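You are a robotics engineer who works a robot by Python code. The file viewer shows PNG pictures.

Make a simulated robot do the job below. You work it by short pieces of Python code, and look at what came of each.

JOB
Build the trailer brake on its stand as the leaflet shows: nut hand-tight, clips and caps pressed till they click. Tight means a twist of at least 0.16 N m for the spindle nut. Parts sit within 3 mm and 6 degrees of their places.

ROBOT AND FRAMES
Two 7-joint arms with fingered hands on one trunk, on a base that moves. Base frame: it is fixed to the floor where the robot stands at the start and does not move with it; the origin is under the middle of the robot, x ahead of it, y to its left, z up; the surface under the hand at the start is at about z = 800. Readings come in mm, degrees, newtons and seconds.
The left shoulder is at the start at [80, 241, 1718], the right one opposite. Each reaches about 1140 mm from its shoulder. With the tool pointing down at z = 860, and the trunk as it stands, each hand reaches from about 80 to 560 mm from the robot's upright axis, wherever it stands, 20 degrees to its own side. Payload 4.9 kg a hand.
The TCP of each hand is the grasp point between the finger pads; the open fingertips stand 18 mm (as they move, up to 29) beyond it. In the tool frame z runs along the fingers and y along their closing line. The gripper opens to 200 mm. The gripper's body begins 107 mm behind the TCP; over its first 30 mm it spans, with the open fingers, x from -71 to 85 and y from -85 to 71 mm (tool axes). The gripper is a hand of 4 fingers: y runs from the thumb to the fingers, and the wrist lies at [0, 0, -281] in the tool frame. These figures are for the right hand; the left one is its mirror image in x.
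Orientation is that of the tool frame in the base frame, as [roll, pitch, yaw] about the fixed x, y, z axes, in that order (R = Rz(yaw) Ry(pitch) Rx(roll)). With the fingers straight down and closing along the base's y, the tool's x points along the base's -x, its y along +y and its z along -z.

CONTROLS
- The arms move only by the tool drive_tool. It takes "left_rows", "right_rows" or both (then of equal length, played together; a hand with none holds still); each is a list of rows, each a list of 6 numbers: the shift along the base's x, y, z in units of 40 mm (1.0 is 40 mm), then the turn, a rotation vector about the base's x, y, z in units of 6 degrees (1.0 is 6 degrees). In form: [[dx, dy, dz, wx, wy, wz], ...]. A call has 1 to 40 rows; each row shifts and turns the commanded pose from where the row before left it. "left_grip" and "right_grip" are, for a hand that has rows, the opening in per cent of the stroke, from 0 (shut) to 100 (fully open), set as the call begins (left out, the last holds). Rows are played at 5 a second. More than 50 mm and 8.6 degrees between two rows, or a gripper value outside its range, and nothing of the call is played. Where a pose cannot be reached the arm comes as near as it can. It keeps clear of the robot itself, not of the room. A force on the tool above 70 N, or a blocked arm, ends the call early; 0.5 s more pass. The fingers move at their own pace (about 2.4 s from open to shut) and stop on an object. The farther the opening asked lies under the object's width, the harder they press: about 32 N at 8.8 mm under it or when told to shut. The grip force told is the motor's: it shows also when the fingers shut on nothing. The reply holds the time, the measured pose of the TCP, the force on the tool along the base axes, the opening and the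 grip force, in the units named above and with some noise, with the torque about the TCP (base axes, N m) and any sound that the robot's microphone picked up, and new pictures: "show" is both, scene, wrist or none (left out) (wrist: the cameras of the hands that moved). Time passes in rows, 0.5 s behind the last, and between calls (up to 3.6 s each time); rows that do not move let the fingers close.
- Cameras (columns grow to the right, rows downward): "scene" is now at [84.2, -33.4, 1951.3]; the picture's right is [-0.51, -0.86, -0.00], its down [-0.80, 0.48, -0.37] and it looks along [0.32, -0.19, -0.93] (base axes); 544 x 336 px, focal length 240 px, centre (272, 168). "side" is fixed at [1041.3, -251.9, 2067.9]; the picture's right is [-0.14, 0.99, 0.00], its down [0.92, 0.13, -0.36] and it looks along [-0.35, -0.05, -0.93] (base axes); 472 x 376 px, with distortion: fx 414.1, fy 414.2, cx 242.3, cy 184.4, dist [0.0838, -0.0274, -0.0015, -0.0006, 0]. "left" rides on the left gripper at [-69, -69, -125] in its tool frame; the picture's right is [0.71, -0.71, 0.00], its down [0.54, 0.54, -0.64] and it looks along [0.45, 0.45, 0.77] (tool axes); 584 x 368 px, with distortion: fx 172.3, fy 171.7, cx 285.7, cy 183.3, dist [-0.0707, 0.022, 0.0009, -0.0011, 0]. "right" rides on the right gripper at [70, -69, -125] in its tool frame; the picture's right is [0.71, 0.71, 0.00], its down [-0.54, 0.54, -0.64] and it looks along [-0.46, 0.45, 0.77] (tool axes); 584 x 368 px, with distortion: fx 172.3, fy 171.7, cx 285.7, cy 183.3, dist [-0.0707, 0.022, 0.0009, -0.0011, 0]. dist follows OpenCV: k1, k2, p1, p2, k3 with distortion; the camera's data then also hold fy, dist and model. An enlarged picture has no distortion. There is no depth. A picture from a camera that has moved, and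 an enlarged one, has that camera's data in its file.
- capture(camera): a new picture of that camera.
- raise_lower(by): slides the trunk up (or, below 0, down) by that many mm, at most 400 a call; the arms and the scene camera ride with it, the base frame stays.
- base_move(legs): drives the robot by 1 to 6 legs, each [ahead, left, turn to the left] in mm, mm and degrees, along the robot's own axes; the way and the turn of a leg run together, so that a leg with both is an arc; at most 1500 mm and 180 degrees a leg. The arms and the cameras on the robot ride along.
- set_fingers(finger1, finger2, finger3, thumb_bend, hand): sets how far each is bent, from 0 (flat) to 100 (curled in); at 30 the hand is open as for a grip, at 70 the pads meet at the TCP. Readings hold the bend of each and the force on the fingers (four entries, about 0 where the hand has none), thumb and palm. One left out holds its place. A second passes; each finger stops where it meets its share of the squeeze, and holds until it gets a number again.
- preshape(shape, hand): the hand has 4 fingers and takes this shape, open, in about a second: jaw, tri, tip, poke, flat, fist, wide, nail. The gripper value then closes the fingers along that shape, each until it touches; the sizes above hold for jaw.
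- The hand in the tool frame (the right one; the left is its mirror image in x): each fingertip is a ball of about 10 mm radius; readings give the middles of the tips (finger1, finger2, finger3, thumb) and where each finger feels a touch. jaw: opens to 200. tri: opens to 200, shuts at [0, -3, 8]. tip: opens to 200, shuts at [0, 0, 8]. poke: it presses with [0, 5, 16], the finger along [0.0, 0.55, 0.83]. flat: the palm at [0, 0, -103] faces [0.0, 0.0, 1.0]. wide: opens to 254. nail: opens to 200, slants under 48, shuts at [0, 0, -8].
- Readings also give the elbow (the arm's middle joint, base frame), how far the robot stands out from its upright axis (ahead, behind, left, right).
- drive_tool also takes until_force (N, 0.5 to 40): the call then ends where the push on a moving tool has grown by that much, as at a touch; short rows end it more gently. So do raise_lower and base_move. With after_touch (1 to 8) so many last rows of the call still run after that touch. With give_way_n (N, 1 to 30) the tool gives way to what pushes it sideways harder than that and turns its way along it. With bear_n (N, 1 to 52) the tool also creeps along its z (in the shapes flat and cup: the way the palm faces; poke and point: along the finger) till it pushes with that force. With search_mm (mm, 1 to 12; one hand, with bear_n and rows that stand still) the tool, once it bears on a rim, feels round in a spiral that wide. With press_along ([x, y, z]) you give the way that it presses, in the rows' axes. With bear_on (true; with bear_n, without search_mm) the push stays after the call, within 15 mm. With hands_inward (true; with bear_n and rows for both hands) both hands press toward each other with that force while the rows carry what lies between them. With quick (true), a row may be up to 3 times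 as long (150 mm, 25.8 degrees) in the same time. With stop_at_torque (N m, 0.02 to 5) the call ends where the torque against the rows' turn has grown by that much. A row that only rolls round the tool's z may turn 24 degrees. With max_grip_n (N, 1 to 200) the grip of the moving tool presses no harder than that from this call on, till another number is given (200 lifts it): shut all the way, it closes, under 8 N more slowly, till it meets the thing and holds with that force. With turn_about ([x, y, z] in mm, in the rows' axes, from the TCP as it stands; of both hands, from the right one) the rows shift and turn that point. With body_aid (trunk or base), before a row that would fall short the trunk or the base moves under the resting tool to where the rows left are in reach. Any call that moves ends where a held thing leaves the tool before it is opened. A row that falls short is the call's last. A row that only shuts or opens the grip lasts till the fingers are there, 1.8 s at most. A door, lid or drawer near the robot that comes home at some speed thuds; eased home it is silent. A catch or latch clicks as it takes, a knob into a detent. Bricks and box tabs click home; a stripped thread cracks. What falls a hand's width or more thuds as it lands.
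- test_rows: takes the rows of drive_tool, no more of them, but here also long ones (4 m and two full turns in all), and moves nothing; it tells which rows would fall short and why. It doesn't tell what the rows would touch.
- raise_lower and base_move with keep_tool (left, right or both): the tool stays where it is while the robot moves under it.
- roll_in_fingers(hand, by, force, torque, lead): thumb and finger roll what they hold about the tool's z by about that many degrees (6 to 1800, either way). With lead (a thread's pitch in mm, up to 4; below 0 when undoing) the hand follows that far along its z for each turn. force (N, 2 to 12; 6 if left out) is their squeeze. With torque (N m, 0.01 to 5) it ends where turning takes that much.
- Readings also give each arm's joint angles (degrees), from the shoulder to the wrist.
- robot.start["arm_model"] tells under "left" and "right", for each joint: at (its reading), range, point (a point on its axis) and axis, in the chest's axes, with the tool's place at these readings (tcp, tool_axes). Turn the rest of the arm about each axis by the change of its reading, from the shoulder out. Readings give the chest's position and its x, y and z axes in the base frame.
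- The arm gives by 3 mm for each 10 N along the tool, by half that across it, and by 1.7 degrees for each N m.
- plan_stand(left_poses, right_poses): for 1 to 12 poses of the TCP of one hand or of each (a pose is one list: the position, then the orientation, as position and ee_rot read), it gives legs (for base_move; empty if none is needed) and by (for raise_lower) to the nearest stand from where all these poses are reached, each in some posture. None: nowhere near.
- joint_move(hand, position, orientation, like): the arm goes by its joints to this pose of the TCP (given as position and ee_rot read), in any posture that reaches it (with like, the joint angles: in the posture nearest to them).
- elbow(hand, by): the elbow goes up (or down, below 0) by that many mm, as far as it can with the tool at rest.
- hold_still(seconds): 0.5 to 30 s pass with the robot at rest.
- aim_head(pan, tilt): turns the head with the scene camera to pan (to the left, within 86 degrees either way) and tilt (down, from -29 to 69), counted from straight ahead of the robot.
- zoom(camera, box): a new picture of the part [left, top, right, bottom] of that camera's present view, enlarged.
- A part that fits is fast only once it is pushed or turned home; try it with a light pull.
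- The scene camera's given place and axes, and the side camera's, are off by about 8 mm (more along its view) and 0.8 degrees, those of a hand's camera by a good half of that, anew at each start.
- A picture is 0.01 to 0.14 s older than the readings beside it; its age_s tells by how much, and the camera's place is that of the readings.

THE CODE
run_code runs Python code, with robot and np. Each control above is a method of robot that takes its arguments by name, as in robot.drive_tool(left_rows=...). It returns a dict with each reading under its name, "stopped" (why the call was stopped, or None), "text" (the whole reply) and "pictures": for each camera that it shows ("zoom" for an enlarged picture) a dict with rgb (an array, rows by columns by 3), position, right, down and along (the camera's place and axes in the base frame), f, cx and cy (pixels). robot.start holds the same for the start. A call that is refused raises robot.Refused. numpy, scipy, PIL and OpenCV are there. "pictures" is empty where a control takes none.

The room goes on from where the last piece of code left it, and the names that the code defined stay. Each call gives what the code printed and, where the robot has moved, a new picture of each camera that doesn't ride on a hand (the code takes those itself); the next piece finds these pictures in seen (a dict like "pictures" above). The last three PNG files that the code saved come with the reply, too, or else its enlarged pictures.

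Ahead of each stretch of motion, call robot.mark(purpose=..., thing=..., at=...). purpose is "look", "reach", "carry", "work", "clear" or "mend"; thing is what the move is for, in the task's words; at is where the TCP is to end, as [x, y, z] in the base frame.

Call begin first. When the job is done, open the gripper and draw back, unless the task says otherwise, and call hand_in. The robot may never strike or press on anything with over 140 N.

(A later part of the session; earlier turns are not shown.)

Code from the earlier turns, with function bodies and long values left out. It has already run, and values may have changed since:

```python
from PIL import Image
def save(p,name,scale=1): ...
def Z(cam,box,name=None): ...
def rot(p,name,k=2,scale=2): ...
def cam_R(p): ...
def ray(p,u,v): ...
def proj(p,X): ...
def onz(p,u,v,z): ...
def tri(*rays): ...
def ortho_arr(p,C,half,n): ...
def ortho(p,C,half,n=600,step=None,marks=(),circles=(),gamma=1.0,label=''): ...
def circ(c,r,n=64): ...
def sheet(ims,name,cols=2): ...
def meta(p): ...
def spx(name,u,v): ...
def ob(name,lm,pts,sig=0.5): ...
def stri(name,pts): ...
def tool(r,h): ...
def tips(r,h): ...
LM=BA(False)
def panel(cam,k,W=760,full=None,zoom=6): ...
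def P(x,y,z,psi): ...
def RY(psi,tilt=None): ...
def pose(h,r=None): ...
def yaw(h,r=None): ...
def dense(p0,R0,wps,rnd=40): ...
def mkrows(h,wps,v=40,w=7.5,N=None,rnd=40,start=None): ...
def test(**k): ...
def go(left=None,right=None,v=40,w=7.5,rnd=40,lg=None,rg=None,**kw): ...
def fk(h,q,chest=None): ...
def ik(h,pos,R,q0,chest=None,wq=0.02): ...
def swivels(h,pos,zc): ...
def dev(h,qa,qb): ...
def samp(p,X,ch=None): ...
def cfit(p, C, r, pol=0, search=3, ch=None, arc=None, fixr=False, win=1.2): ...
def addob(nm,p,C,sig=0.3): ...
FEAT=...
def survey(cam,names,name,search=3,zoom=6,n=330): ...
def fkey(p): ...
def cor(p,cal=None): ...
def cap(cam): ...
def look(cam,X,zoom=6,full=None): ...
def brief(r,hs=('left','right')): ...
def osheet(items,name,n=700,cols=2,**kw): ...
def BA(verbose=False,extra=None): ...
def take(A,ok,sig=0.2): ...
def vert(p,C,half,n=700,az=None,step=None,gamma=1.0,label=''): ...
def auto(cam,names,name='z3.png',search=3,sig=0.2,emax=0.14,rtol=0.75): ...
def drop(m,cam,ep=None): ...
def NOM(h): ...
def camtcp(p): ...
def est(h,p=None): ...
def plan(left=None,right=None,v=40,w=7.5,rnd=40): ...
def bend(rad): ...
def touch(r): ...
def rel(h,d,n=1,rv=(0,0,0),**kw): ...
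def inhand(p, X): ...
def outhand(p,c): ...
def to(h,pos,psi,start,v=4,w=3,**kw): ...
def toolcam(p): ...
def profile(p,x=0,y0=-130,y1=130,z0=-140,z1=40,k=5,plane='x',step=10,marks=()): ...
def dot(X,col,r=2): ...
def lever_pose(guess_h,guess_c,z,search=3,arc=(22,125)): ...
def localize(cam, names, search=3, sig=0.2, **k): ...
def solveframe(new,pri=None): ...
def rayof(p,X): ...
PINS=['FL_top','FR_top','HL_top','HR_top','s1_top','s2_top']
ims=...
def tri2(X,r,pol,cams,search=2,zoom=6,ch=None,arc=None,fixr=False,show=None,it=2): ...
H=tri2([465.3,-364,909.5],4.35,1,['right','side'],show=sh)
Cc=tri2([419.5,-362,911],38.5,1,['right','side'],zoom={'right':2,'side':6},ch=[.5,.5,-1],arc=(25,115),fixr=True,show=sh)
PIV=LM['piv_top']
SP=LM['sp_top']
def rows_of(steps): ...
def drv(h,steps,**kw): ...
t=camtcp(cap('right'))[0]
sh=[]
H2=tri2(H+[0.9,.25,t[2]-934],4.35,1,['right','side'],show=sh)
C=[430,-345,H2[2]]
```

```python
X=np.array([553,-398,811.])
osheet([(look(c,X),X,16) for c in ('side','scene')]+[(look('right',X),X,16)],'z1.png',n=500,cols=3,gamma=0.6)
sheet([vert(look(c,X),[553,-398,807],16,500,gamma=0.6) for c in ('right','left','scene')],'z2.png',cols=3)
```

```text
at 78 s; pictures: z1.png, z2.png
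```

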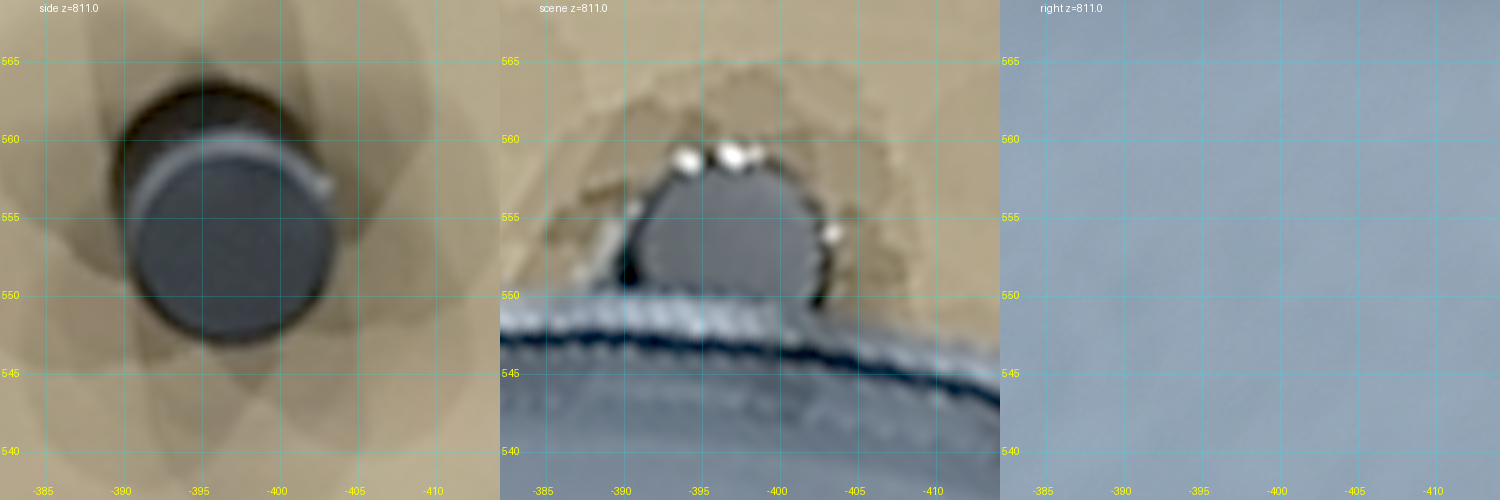

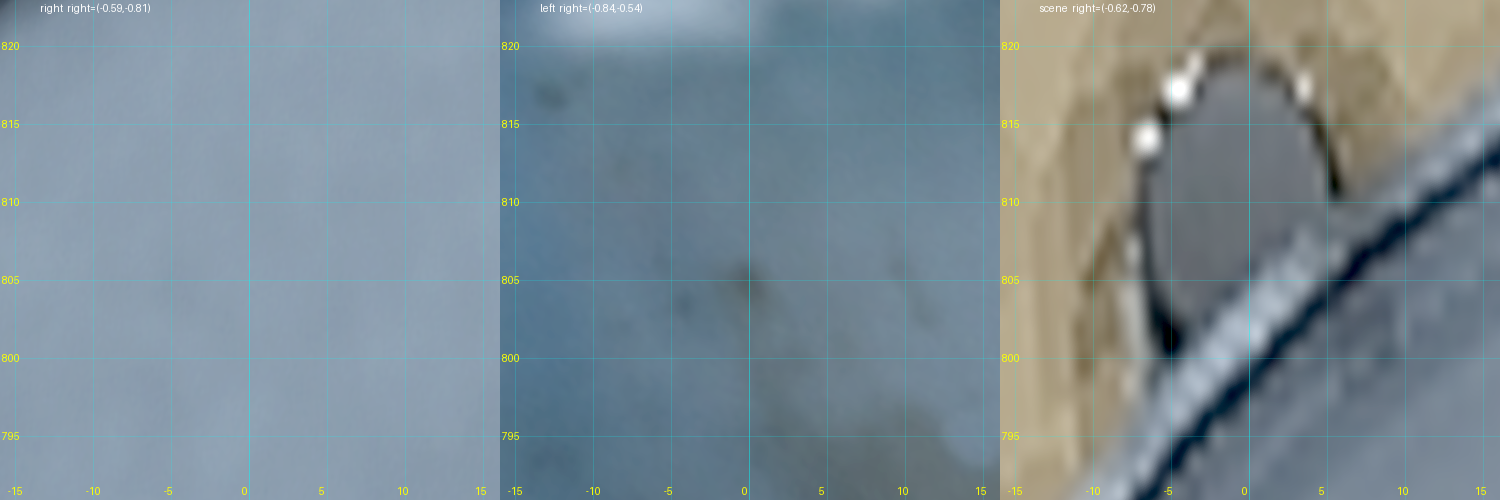

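```python
f=cap('right'); profile(f,12,y0=-100,y1=20,z0=-130,z1=30,k=6).save('z1.png')
C=[420,-362.4,871]; osheet([(look('side',C,5),C,115)],'z2.png',n=900,cols=1,circles=[(C,100)])
vert(look('left',[330,-362,865],4),[420.1,-362.4,860],120,1000).save('z3.png')
```

```text
at 78 s; pictures: z1.png, z2.png, z3.png
```

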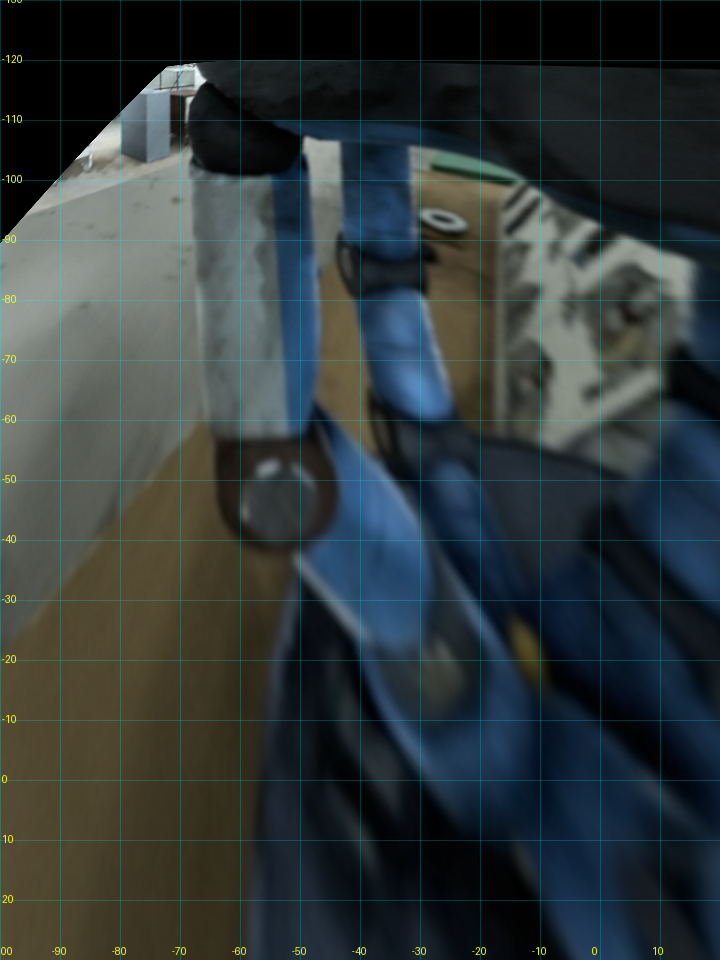

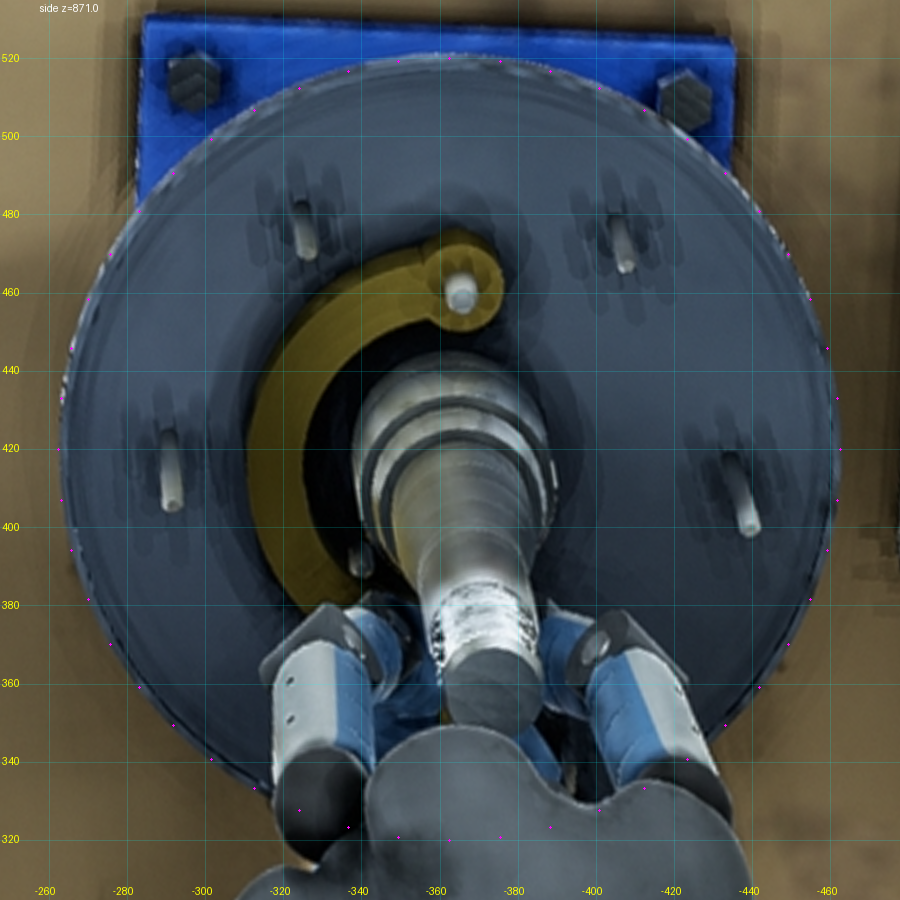

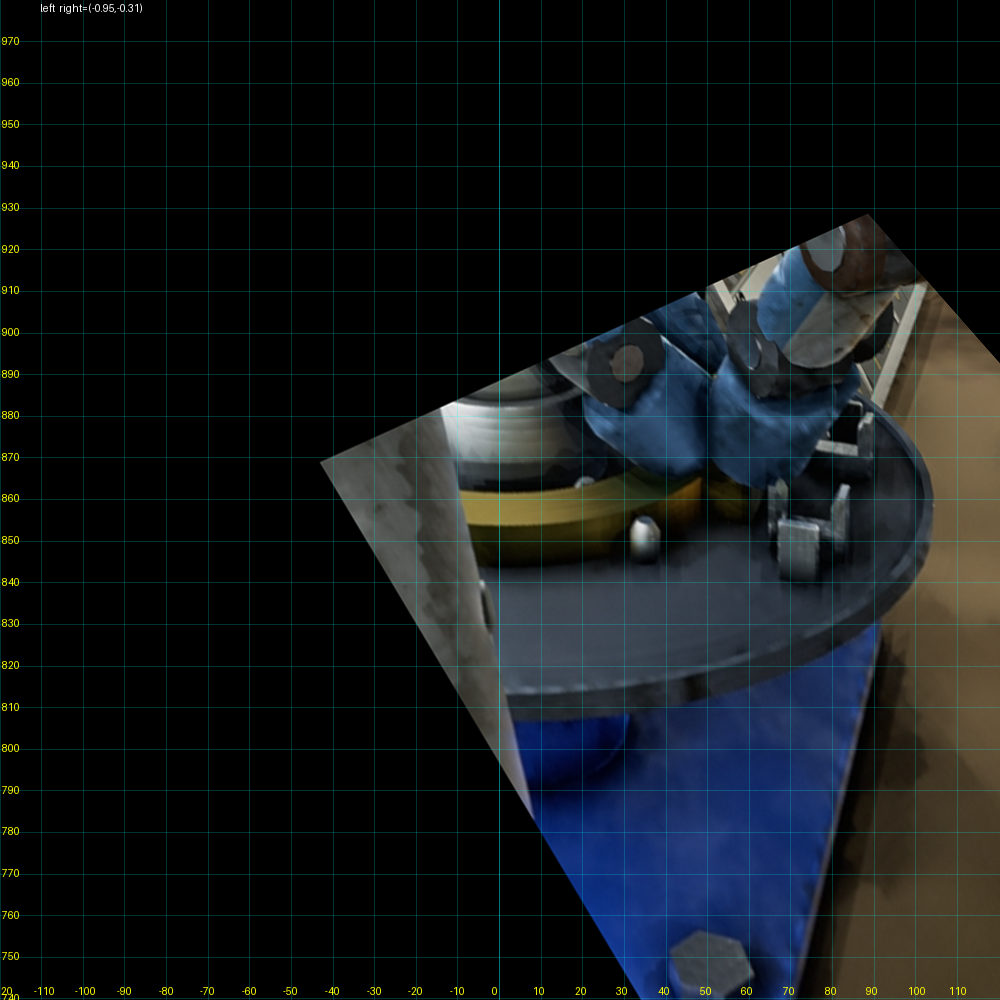

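```python
CL=np.array([553.1,-397,810.7]); psi_c=43.0; dcl=np.array([np.cos(np.radians(psi_c)),np.sin(np.radians(psi_c)),0]); Gc=CL+28*dcl
robot.mark(purpose="clear",thing="brake lever",at=[367,-360,1012])
r=drv('right',[[0,0,0]]*3,right_grip=9)
p0=est('right')[0]
robot.mark(purpose="reach",thing="lever clip",at=[float(Gc[0]),float(Gc[1]),850])
wp=[([p0[0],p0[1],1018],psi_c),([Gc[0],Gc[1],1018],psi_c),([Gc[0],Gc[1],850],psi_c)]
r=go(right=wp,v=38,rnd=22)
r=brief(robot.set_fingers(hand='right',finger1=bend(19),finger2=bend(19),finger3=bend(50),thumb_bend=bend(19)),['right'])
FEAT['clip']=(6.0,0); LM['clip']=CL.copy()
localize('right',['obear','shoeB_end','shoeB_mid','FL_top','FR_top','HL_top','HR_top','piv_top','sp_top'])
t,R=camtcp(cap('right')); print(t)
C=[540,-380,810.7]
osheet([(look('right',C,2),C,50),(look('side',[440,-362,877.7],5),[440,-362,877.7],90)],'z1.png',marks=[CL])
```

```text
> right joints allow a turn about the tool's z of: [90.0, -290.0]
t=79.1 right [366.3, -361.0, 897.7] [-180.0, -0.3, 43.2] F [0.5, -0.7, 1.1] T [0.03, -0.02, 0.0] w 17.4 g 0.1
    bend [68.0, 68.0, 68.0, 67.0] ff [0.1, 0.0, 0.2, 0.0, 0.8, 0.0] tips [[17.3, -1.0, 7.1], [0.1, 17.3, 6.8], [-15.9, -0.7, 7.2], [0.1, -15.2, 7.3]] j [94.7, 64.5, -132.2, 126.8, 43.3, -76.6, 94.5] el [75.1, -633.6, 1298.6]
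right_touch: [-, -, -, [0.9, -21.4, 14.1]]
  > right joints allow a turn about the tool's z of: [130.0, -270.0]
t=82.6 right [576.5, -379.9, 849.6] [-180.0, 0.2, 42.8] F [-0.2, -0.7, -0.1] T [0.01, 0.0, -0.03] w 19.1 g 0.0
    bend [67.0, 67.0, 67.0, 66.0] ff [0.0, 0.0, 0.0, 0.0, 0.0, 0.1] tips [[18.4, -0.2, 8.1], [-0.6, 19.2, 8.1], [-19.0, 0.6, 7.6], [-0.7, -18.8, 7.7]] j [70.3, 58.7, -113.0, 94.7, 55.3, -73.4, 83.5] el [240.4, -579.9, 1273.4]
t=83.8 right [576.6, -380.0, 849.8] [-179.9, 0.1, 42.9] F [-0.3, -0.3, 0.9] T [-0.01, -0.02, -0.01] w 12.9 g 0.0
    bend [66.0, 66.0, 55.0, 66.0] ff [0.0, 0.1, 0.0, 0.1, 0.1, 0.0] tips [[19.4, 0.1, 8.1], [-0.1, 20.4, 8.2], [-47.7, 0.1, 7.9], [-0.1, -19.2, 8.1]] j [70.3, 58.7, -113.0, 94.8, 55.2, -73.4, 83.5] el [240.4, -579.9, 1273.4]
right obear [0.12 0.2 ] r 13.78 e 0.04 ok
right shoeB_end [0.29 0.26] r 2.89 e 0.05 ok
right shoeB_mid [ 0.7  -0.04] r 2.86 e 0.04 ok
right FL_top [3.47 1.55] r 2.32 e 0.16 --
right FR_top [3.3  0.01] r 1.98 e 0.31 --
right HR_top [-2.35 -0.52] r 1.08 e 0.16 --
right piv_top [1.08 0.95] r 3.79 e 0.21 --
frame ('right', 34) [ 0.05  0.15  0.3   0.01 -0.03  0.01] res 0.35154394314588444
[ 574.88 -378.2   850.2 ]
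at 84 s; pictures: scene, side, z1.png
```

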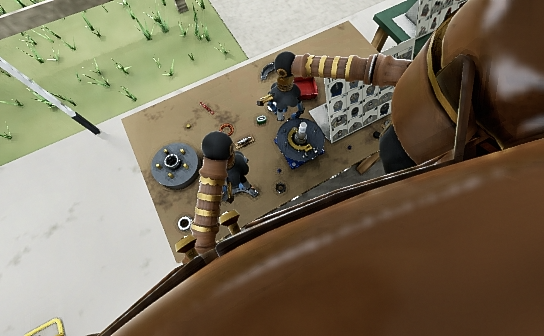

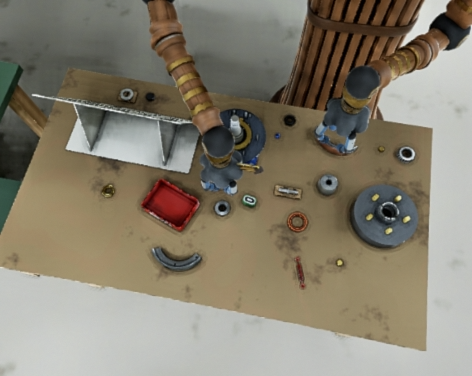

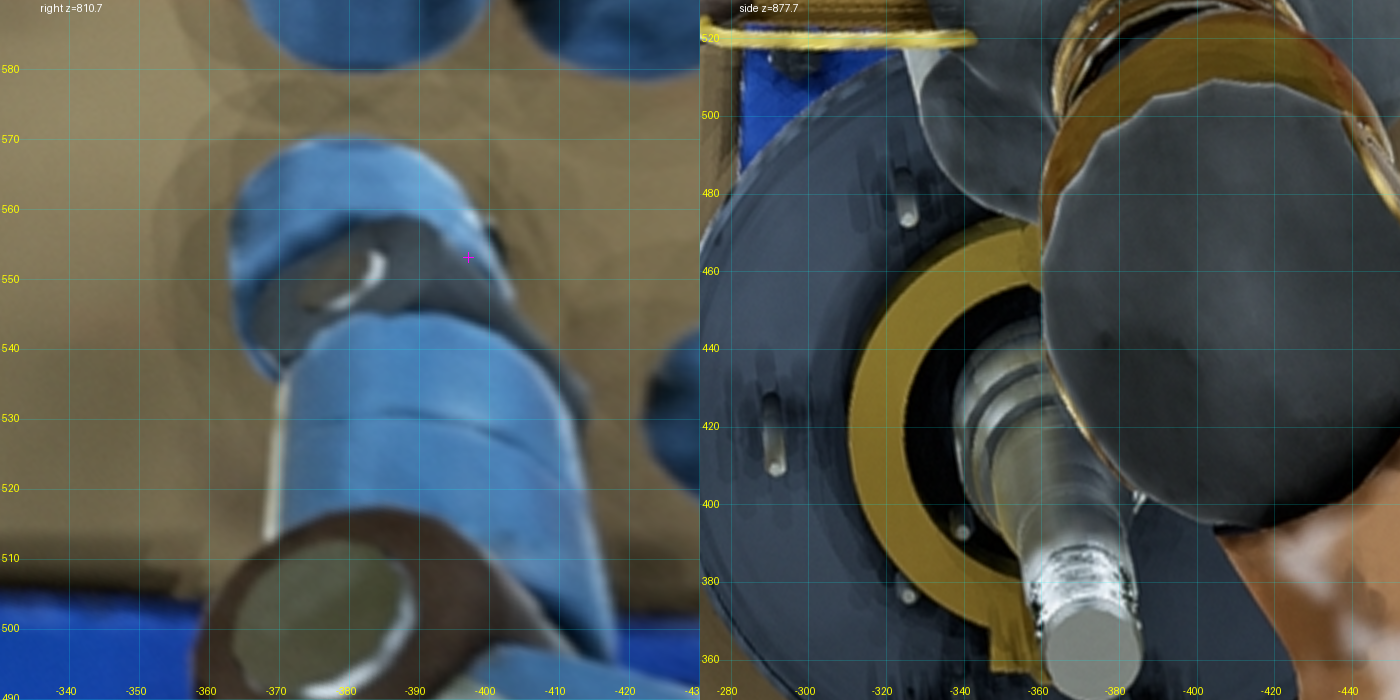

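```python
ps=look('scene',CL); print(cfit(ps,CL,6.0,0,2))
r=to('right',[[Gc[0],Gc[1],836],[Gc[0],Gc[1],816]],psi_c,est('right'),v=4.5,until_force=2.5)
localize('right',['obear','shoeB_end','shoeB_mid']); f=cap('right'); print(camtcp(f)[0])
p=look('right',[565,-388,810],3); save(p,'z1.png',2)
C=[560,-390,810.7]; osheet([(look('scene',C),C,40),(look('side',C),C,40)],'z2.png',marks=[CL])
```

```text
(array([ 552.97, -396.61,  810.7 ]), np.float64(6.407572131118607), 0.24468471315703466)
STOPPED: stopped in row 10 (right hand): the force on the tool changed by as much as was asked; the commanded pose now lies on the row's line, as far along as the tool got
  > right joints allow a turn about the tool's z of: [130.0, -270.0]
  > stopped in row 10 (right hand): the force on the tool changed by as much as was asked; the commanded pose now lies on the row's line, as far along as the tool got
t=86.3 right [572.3, -376.7, 820.3] [-179.8, 0.2, 43.2] F [-0.2, 0.6, 3.6] T [-0.03, 0.06, 0.0] w 12.7 g 1.6
    bend [66.0, 66.0, 54.0, 66.0] ff [0.3, 0.3, 0.4, 0.0, 2.1, 0.0] tips [[19.7, -0.3, 7.9], [-0.1, 20.4, 8.2], [-49.9, 0.7, 9.2], [-0.8, -19.3, 8.9]] j [69.6, 57.0, -114.5, 91.6, 54.1, -70.8, 82.4] el [243.4, -569.3, 1261.6]
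right_touch: [-, [4.7, 17.3, 20.0], [-48.9, 2.0, 20.0], [2.5, -20.9, 20.4]]
right obear [2.72 0.36] r 12.76 e 0.26 --
right shoeB_end [ 2.2  -0.42] r 2.90 e 0.05 ok
right shoeB_mid [ 2.58 -0.83] r 2.87 e 0.04 ok
frame ('right', 35) [-0.53 -0.11  0.68  0.01 -0.05  0.  ] res 0.14323767832991052
[ 572.09 -375.78  820.  ]
at 86 s; pictures: scene, side, z1.png, z2.png
```

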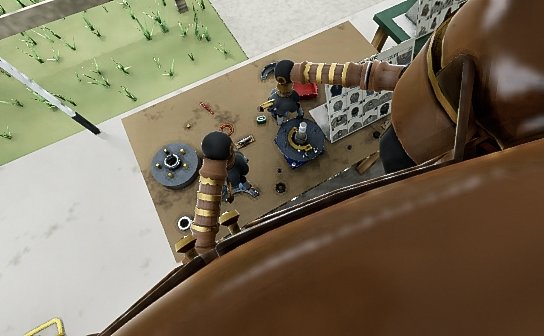

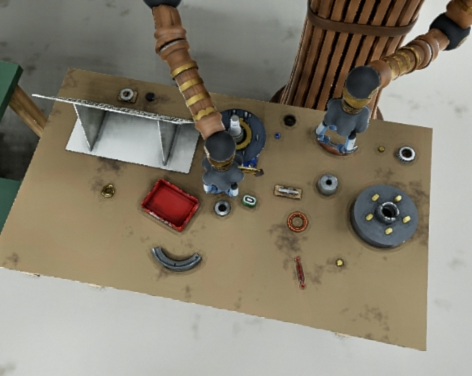

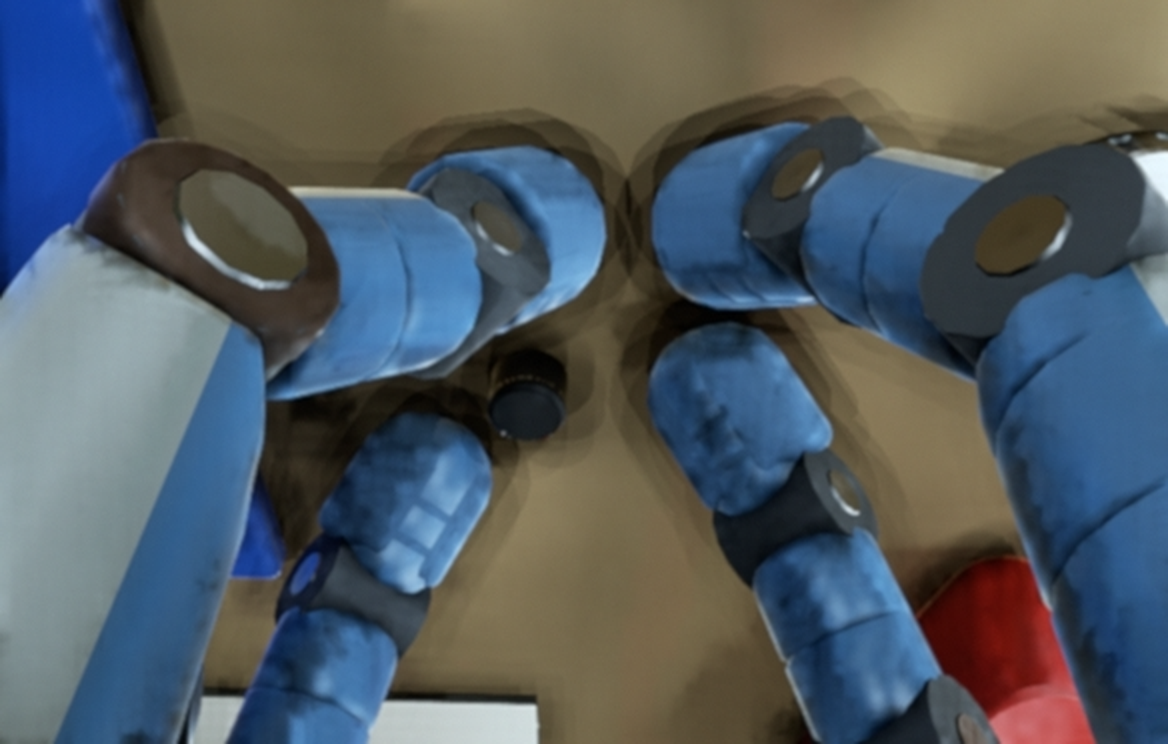

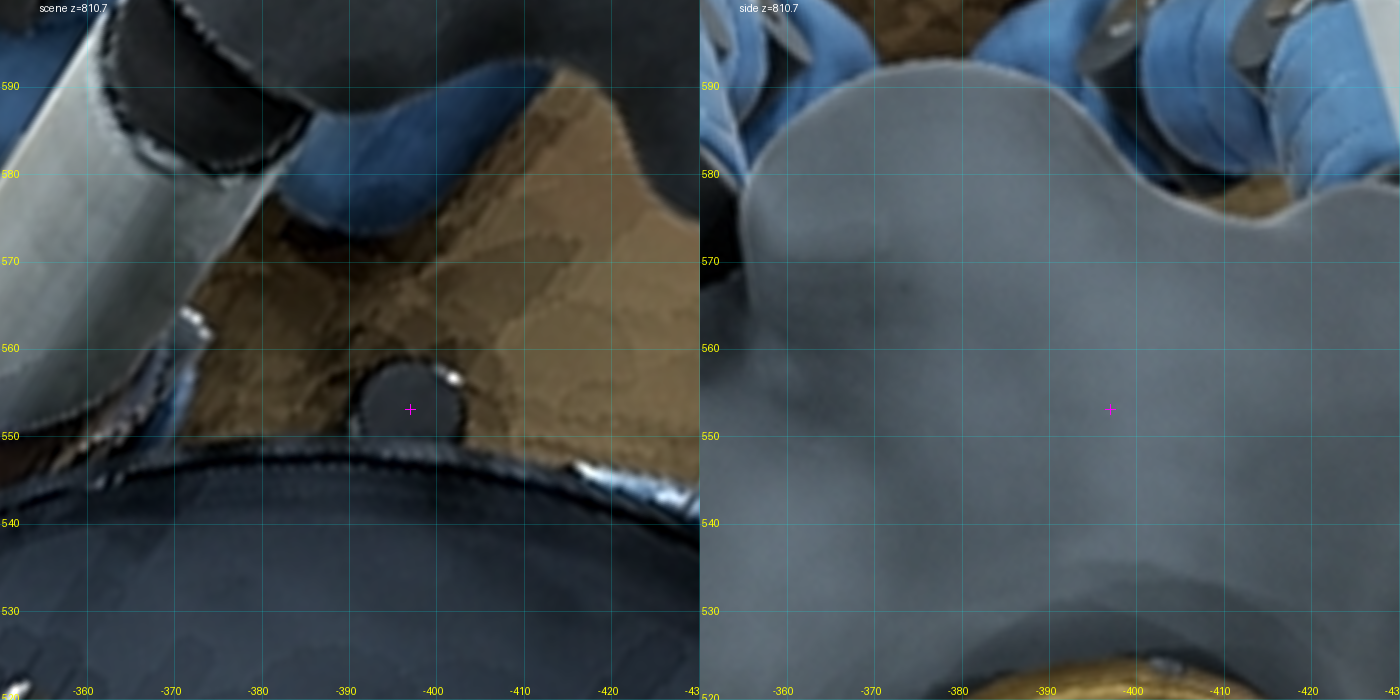

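```python
def intool(p,X):
    t,R=camtcp(p); return R.inv().apply(np.array(X)-t)
p=look('right',CL,6); c,rr,e=cfit(p,CL,6.0,0,3); ct=intool(p,c); print(c,rr,e,ct)
d=camtcp(p)[1].apply([0,ct[1],0]); print(d)
robot.mark(purpose="work",thing="lever clip",at=[573,-377,820.5])
r=drv('right',[[d[0],d[1],1.0]])
r=brief(robot.set_fingers(hand='right',finger1=bend(19.5),finger2=bend(19.5),finger3=bend(18),thumb_bend=bend(19.5)),['right']); touch(r)
p=look('right',[570,-380,810],3.5); save(p,'z1.png',2)
```

```text
[ 554.34 -395.87  810.7 ] 6.884911513179472 0.14437333020296236 [-26.64   2.55   9.44]
[ 1.74 -1.86 -0.01]
STOPPED: stopped in row 1 (right hand): the held thing left the tool; the commanded pose is now the measured one
  > right joints allow a turn about the tool's z of: [130.0, -270.0]
  > stopped in row 1 (right hand): the held thing left the tool; the commanded pose is now the measured one
t=87.1 right [572.1, -376.9, 820.2] [-179.8, 0.2, 43.2] F [0.5, -0.1, 0.0] T [0.0, -0.02, -0.03] w 13.6 g 0.0
    bend [66.0, 66.0, 54.0, 65.0] ff [0.1, 0.1, 0.0, 0.0, 0.1, 0.0] tips [[18.7, 1.2, 7.9], [-0.1, 20.4, 8.2], [-49.8, 0.3, 7.4], [-0.1, -20.5, 8.2]] j [69.6, 57.0, -114.5, 91.6, 54.1, -70.8, 82.4] el [243.4, -569.3, 1261.6]
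t=88.4 right [571.7, -379.3, 824.3] [-179.9, 0.9, 43.1] F [-2.4, -1.7, 9.6] T [-0.23, 0.29, -0.01] w 13.5 g 4.5
    bend [66.0, 66.0, 60.0, 65.0] ff [0.0, 0.1, 9.6, 0.0, 0.0, 0.1] tips [[18.7, 1.2, 7.9], [-0.1, 20.4, 8.2], [-31.3, 0.0, 13.7], [-0.5, -20.8, 7.7]] j [69.2, 57.4, -114.2, 91.6, 54.3, -71.7, 82.8] el [246.2, -571.1, 1263.4]
right_touch: [-, -, [-30.1, 0.9, 25.0], -]
at 89 s; pictures: scene, side, z1.png
```

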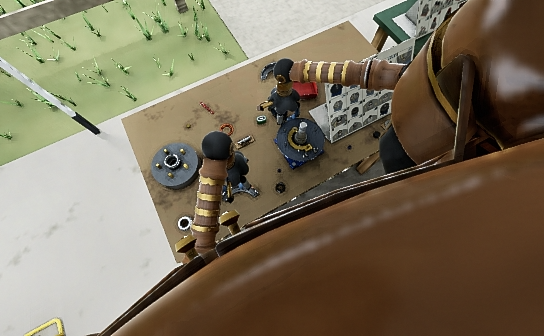

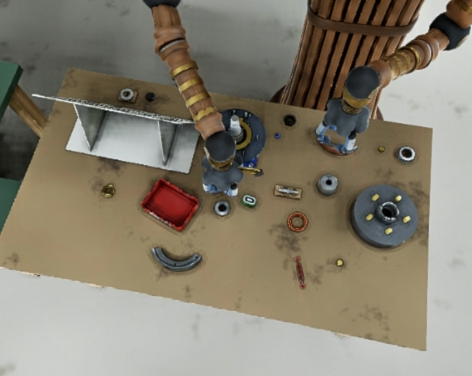

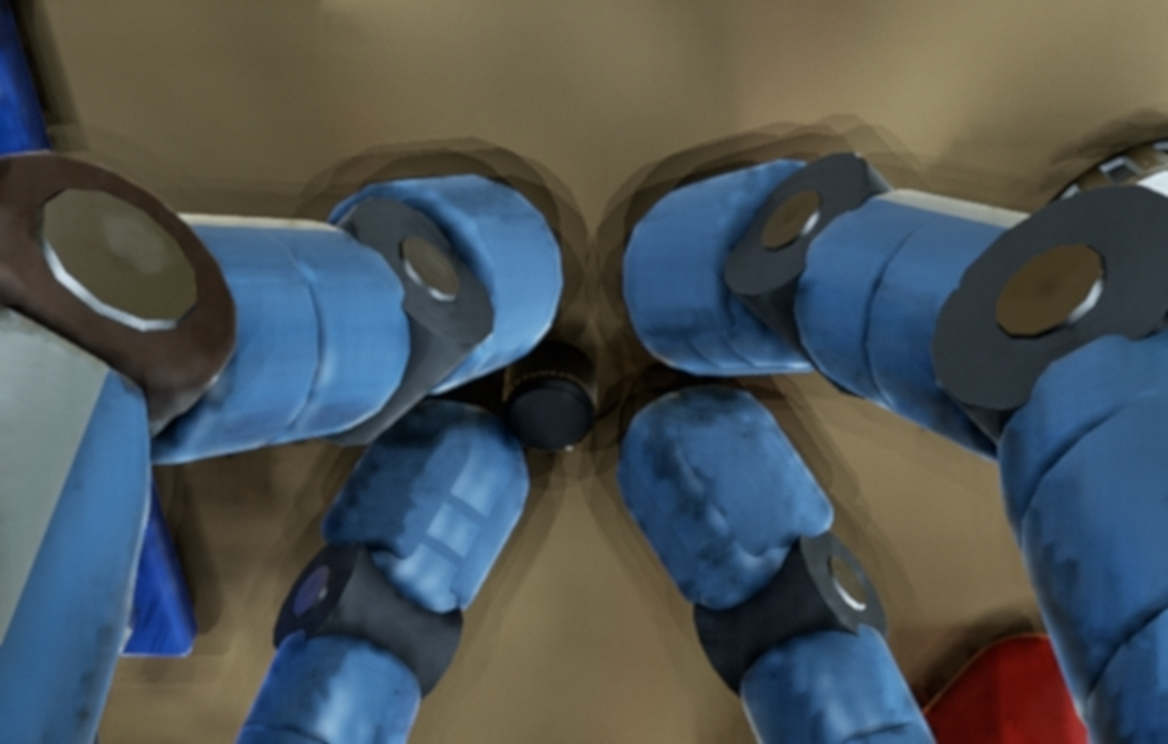

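```python
r=brief(robot.set_fingers(hand='right',finger1=bend(19.5),finger2=bend(19.5),finger3=bend(34),thumb_bend=bend(19.5)),['right']); touch(r)
f=cap('right'); t,R=camtcp(f); X=t+R.apply([-13,3,0]); X[2]=810.7
p=look('right',X,6,f); osheet([(p,X,16),(look('scene',X),X,16)],'z1.png',n=600,gamma=0.55,marks=[[t[0],t[1],810.7]]); print(t)
```

```text
t=91.1 right [572.5, -377.5, 819.6] [-179.8, 0.2, 43.2] F [0.4, -0.1, 1.5] T [0.0, 0.01, 0.04] w 13.7 g 1.0
    bend [66.0, 66.0, 61.0, 65.0] ff [0.0, 0.0, 0.8, 0.0, 0.1, 0.0] tips [[19.5, -0.4, 7.3], [-0.1, 20.4, 8.2], [-33.2, 2.4, 8.9], [-0.5, -20.8, 7.7]] j [69.6, 57.0, -114.5, 91.6, 54.1, -70.8, 82.4] el [243.1, -569.3, 1263.1]
right_touch: [-, -, [-30.7, -4.1, 20.8], -]
[ 572.   -374.52  819.87]
at 91 s; pictures: scene, side, z1.png
```

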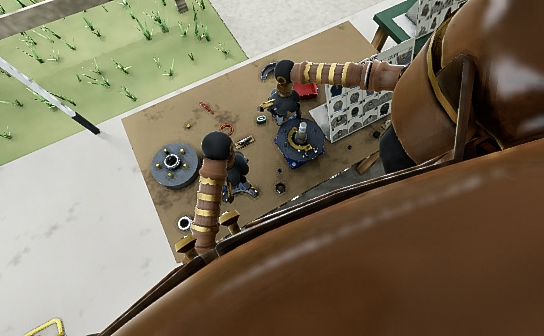

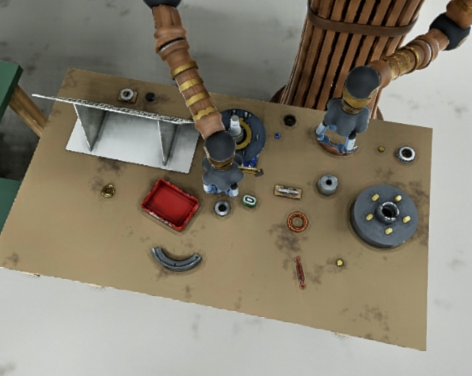

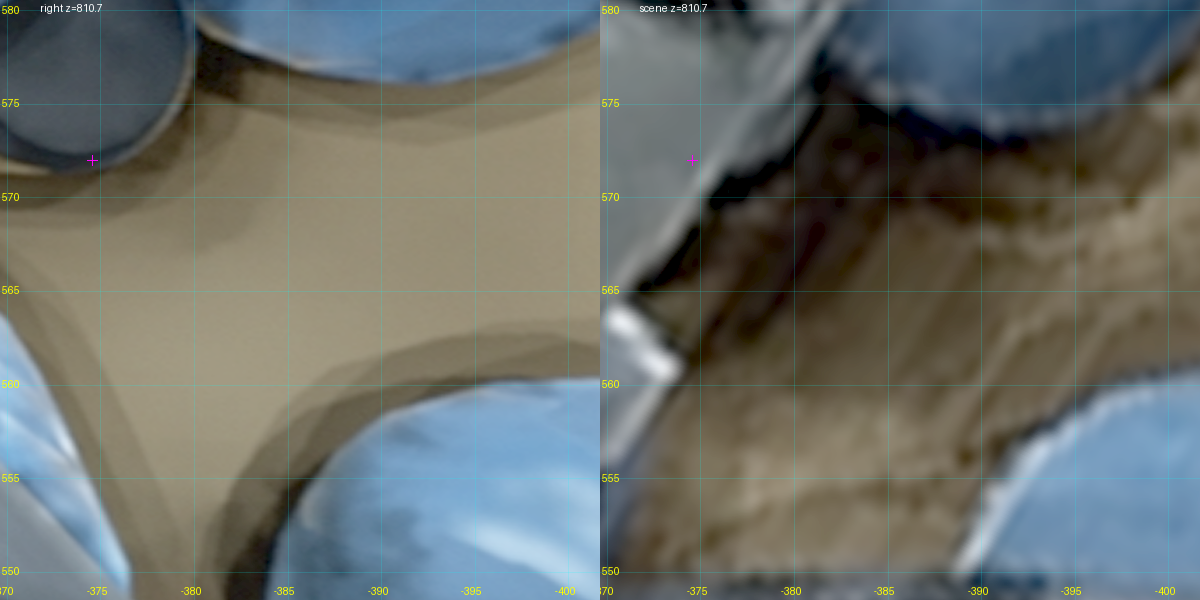

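```python
X=np.array([578,-374,810.7]); p=look('right',X,6,f); c,rr,e=cfit(p,X,5.7,-1,2); print(c,rr,e,intool(p,c))
a=(255*(p['rgb']/255.)**0.55).astype(np.uint8); Image.fromarray(a).resize((1168,744),Image.LANCZOS).save('z1.png')
```

```text
[ 578.6  -372.54  810.7 ] 7.648793092134323 0.22990762997894745 [6.2  3.1  9.14]
at 91 s; pictures: z1.png
```

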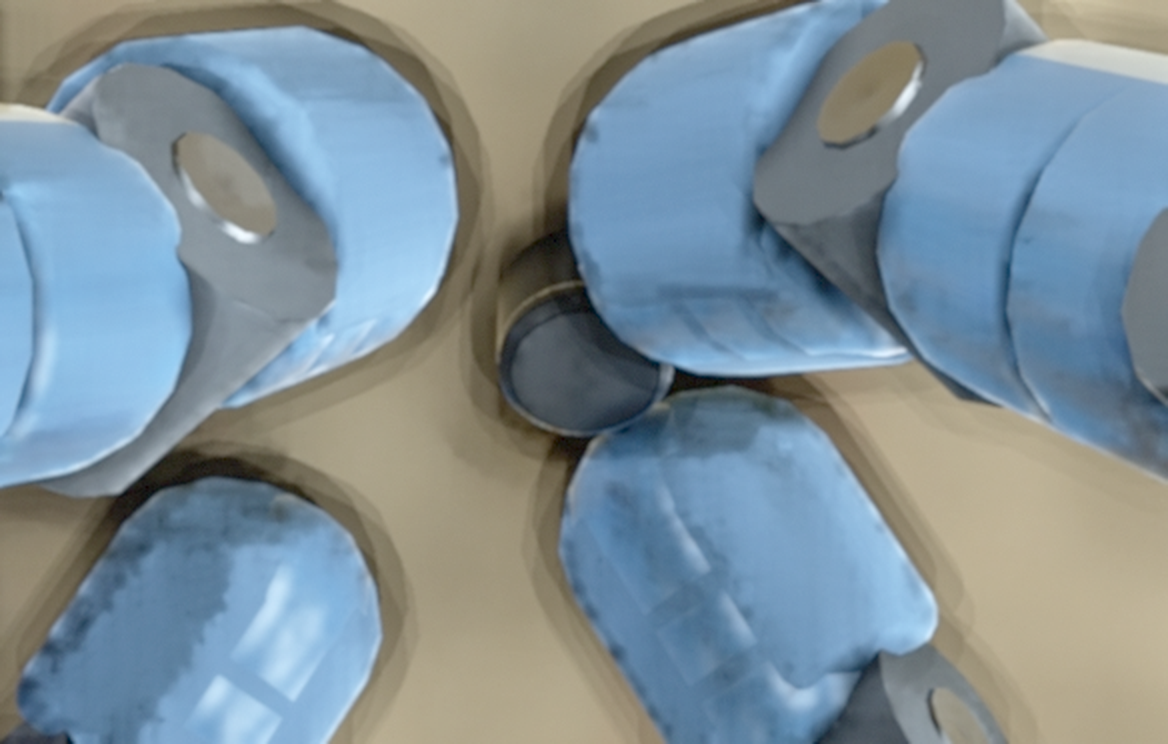

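```python
robot.mark(purpose="reach",thing="lever clip",at=[578,-376,820])
r=drv('right',[[0.5,0,1.6],[2.5,0.2,0],[2.5,0.3,0],[0,0,0]],right_grip=8)
f=cap('right'); t,R=camtcp(f); X=t.copy(); X[2]=810.7; print(t)
p=look('right',X,6,f); a=(255*(p['rgb']/255.)**0.55).astype(np.uint8); Image.fromarray(a).resize((1168,744),Image.LANCZOS).save('z1.png')
```

```text
> right joints allow a turn about the tool's z of: [130.0, -270.0]
t=92.4 right [577.1, -374.8, 821.2] [-179.8, 0.2, 43.2] F [0.0, 0.0, 0.4] T [-0.04, 0.02, 0.01] w 17.9 g 5.0
    bend [70.0, 70.0, 70.0, 67.0] ff [0.0, 1.5, 0.6, 0.0, 1.4, 0.0] tips [[13.0, -0.3, 5.4], [0.6, 11.5, 5.3], [-15.2, 0.0, 5.3], [0.6, -13.6, 5.5]] j [69.0, 56.9, -113.9, 91.1, 54.3, -71.0, 82.3] el [246.9, -570.2, 1258.8]
right_touch: [-, [1.5, 5.5, 8.2], [-8.3, 1.4, 10.0], [-0.7, -8.1, 11.4]]
[ 575.26 -373.8   821.45]
at 92 s; pictures: scene, side, z1.png
```

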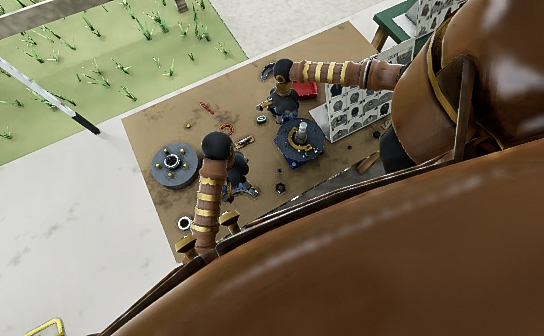

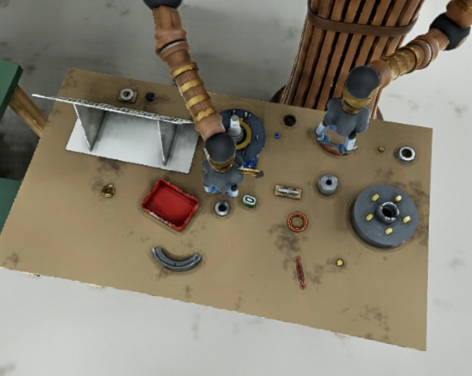

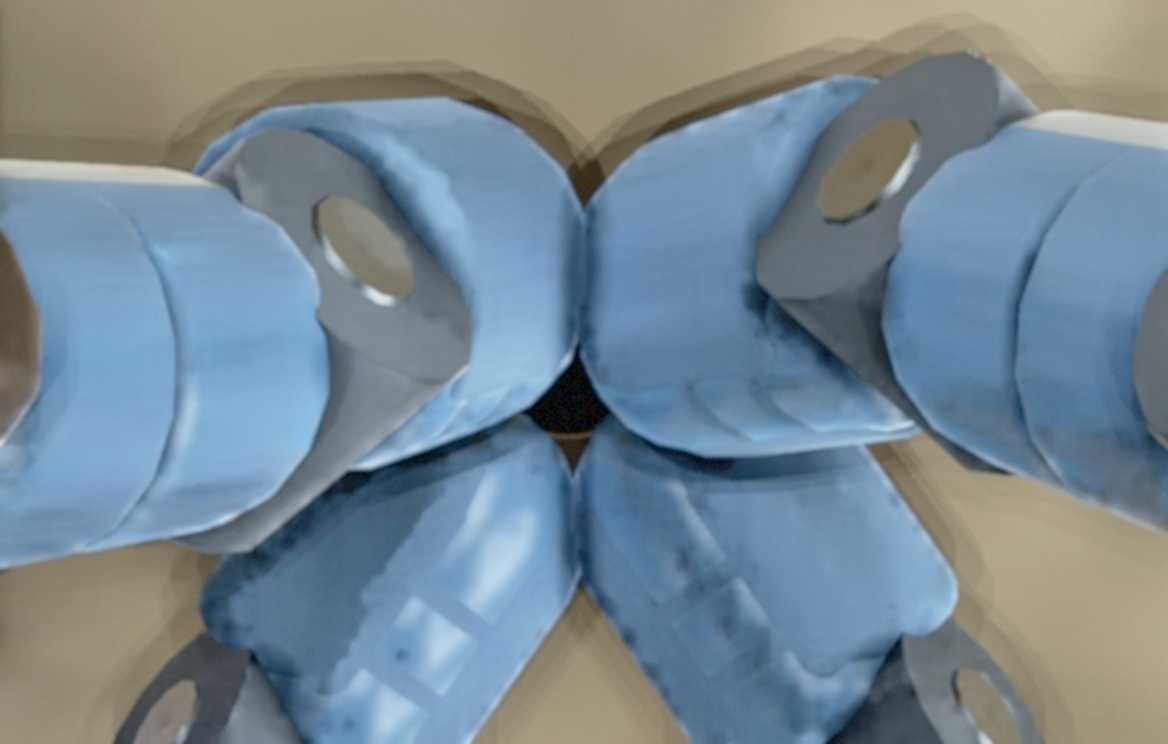

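```python
def peek(h='right',z=10,name='z1.png',zoom=6,g=0.6):
    f=cap(h); t,R=camtcp(f); p=look(h,t+R.apply([0,0,z]),zoom,f); a=(255*(p['rgb']/255.)**g).astype(np.uint8); Image.fromarray(a).resize((1168,744),Image.LANCZOS).save(name); return p
r=brief(robot.hold_still(seconds=0.8),['right']); touch(r); p=peek()
```

```text
t=93.2 right [577.1, -374.7, 821.5] [-179.8, 0.2, 43.2] F [0.0, 0.1, 1.5] T [-0.02, -0.01, 0.0] w 15.7 g 3.2
    bend [70.0, 70.0, 69.0, 67.0] ff [0.0, 1.2, 0.4, 0.0, 1.3, 0.0] tips [[13.4, 0.1, 5.5], [-0.2, 13.4, 6.0], [-15.2, 0.0, 5.3], [-0.3, -14.0, 7.5]] j [69.0, 57.0, -113.9, 91.1, 54.3, -71.0, 82.3] el [246.9, -570.2, 1258.8]
right_touch: [-, [1.0, 5.9, 10.1], [-7.8, 0.4, 11.3], [-1.6, -8.5, 11.6]]
at 93 s; pictures: scene, side, z1.png
```

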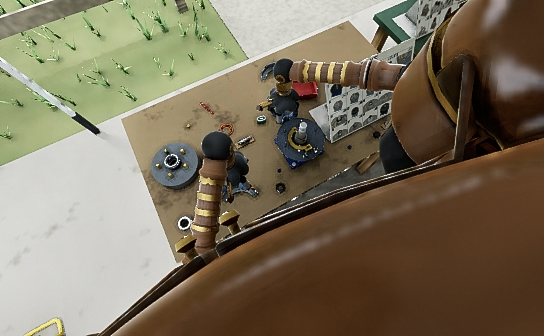

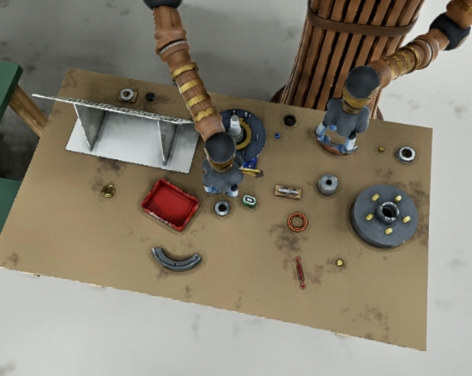

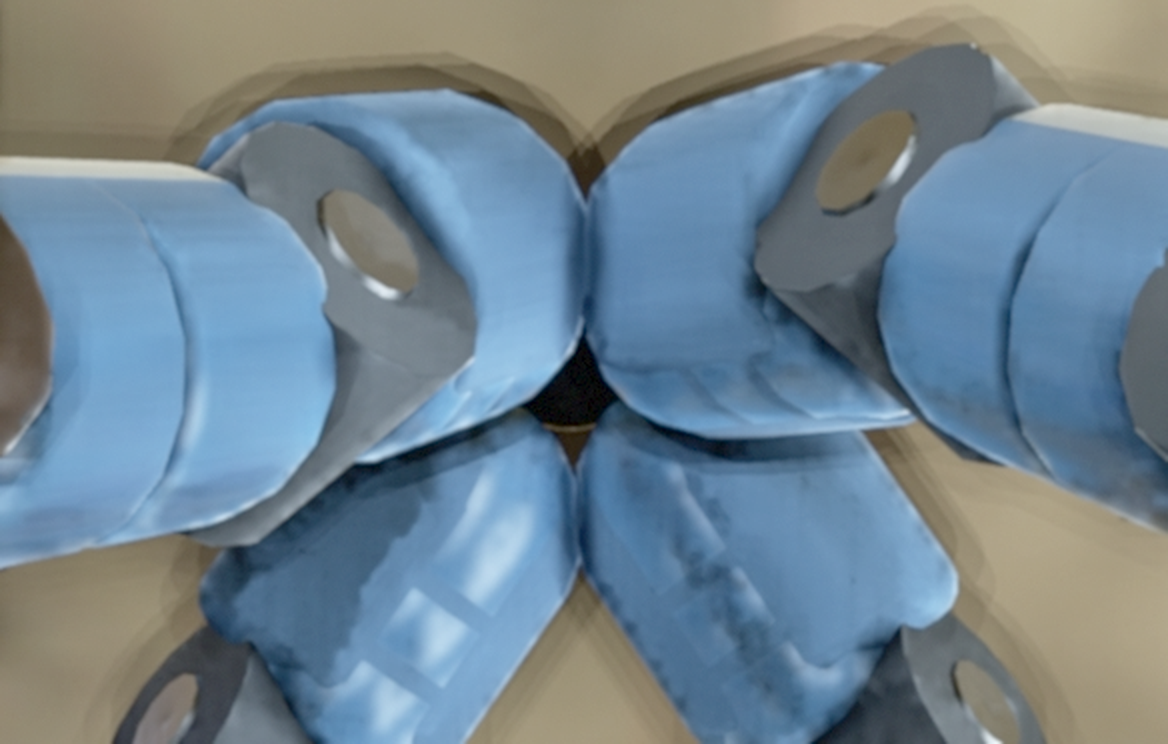

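```python
r=drv('right',[[0,0,0]]*4,right_grip=11,bear_n=2)
r=drv('right',[[0,0,0]]*8,right_grip=0,bear_n=2,max_grip_n=6); p=peek()
```

```text
> right joints allow a turn about the tool's z of: [130.0, -270.0]
t=95.0 right [576.7, -376.0, 819.2] [-179.8, 0.2, 43.2] F [1.3, -0.5, 1.2] T [-0.01, -0.01, 0.0] w 21.9 g 0.0
    bend [66.0, 66.0, 66.0, 66.0] ff [0.2, 0.4, 0.1, 0.0, 0.2, 0.0] tips [[19.6, 0.0, 8.0], [-0.3, 19.4, 8.0], [-19.6, 0.3, 7.1], [0.1, -19.7, 7.7]] j [68.9, 56.8, -113.9, 90.8, 54.2, -70.9, 82.2] el [248.0, -569.0, 1258.8]
right_touch: [-, [4.9, 17.8, 18.9], -, -]
  > right joints allow a turn about the tool's z of: [130.0, -270.0]
t=96.7 right [576.8, -375.9, 819.4] [-179.8, 0.2, 43.2] F [-0.1, 0.1, 2.5] T [0.02, 0.02, 0.0] w 11.4 g 5.8
    bend [69.0, 69.0, 69.0, 68.0] ff [4.6, 5.4, 5.3, 0.1, 6.0, 0.1] tips [[13.6, -0.4, 7.3], [0.2, 13.8, 6.7], [-13.7, 0.0, 8.5], [-0.3, -13.7, 6.4]] j [68.9, 56.8, -113.9, 90.8, 54.2, -70.9, 82.1] el [248.0, -569.0, 1258.8]
right_touch: [[6.7, -0.1, 9.6], [0.0, 6.5, 9.5], [-7.2, 0.5, 9.8], [0.0, -7.3, 10.2]]
at 97 s; pictures: scene, side, z1.png
```

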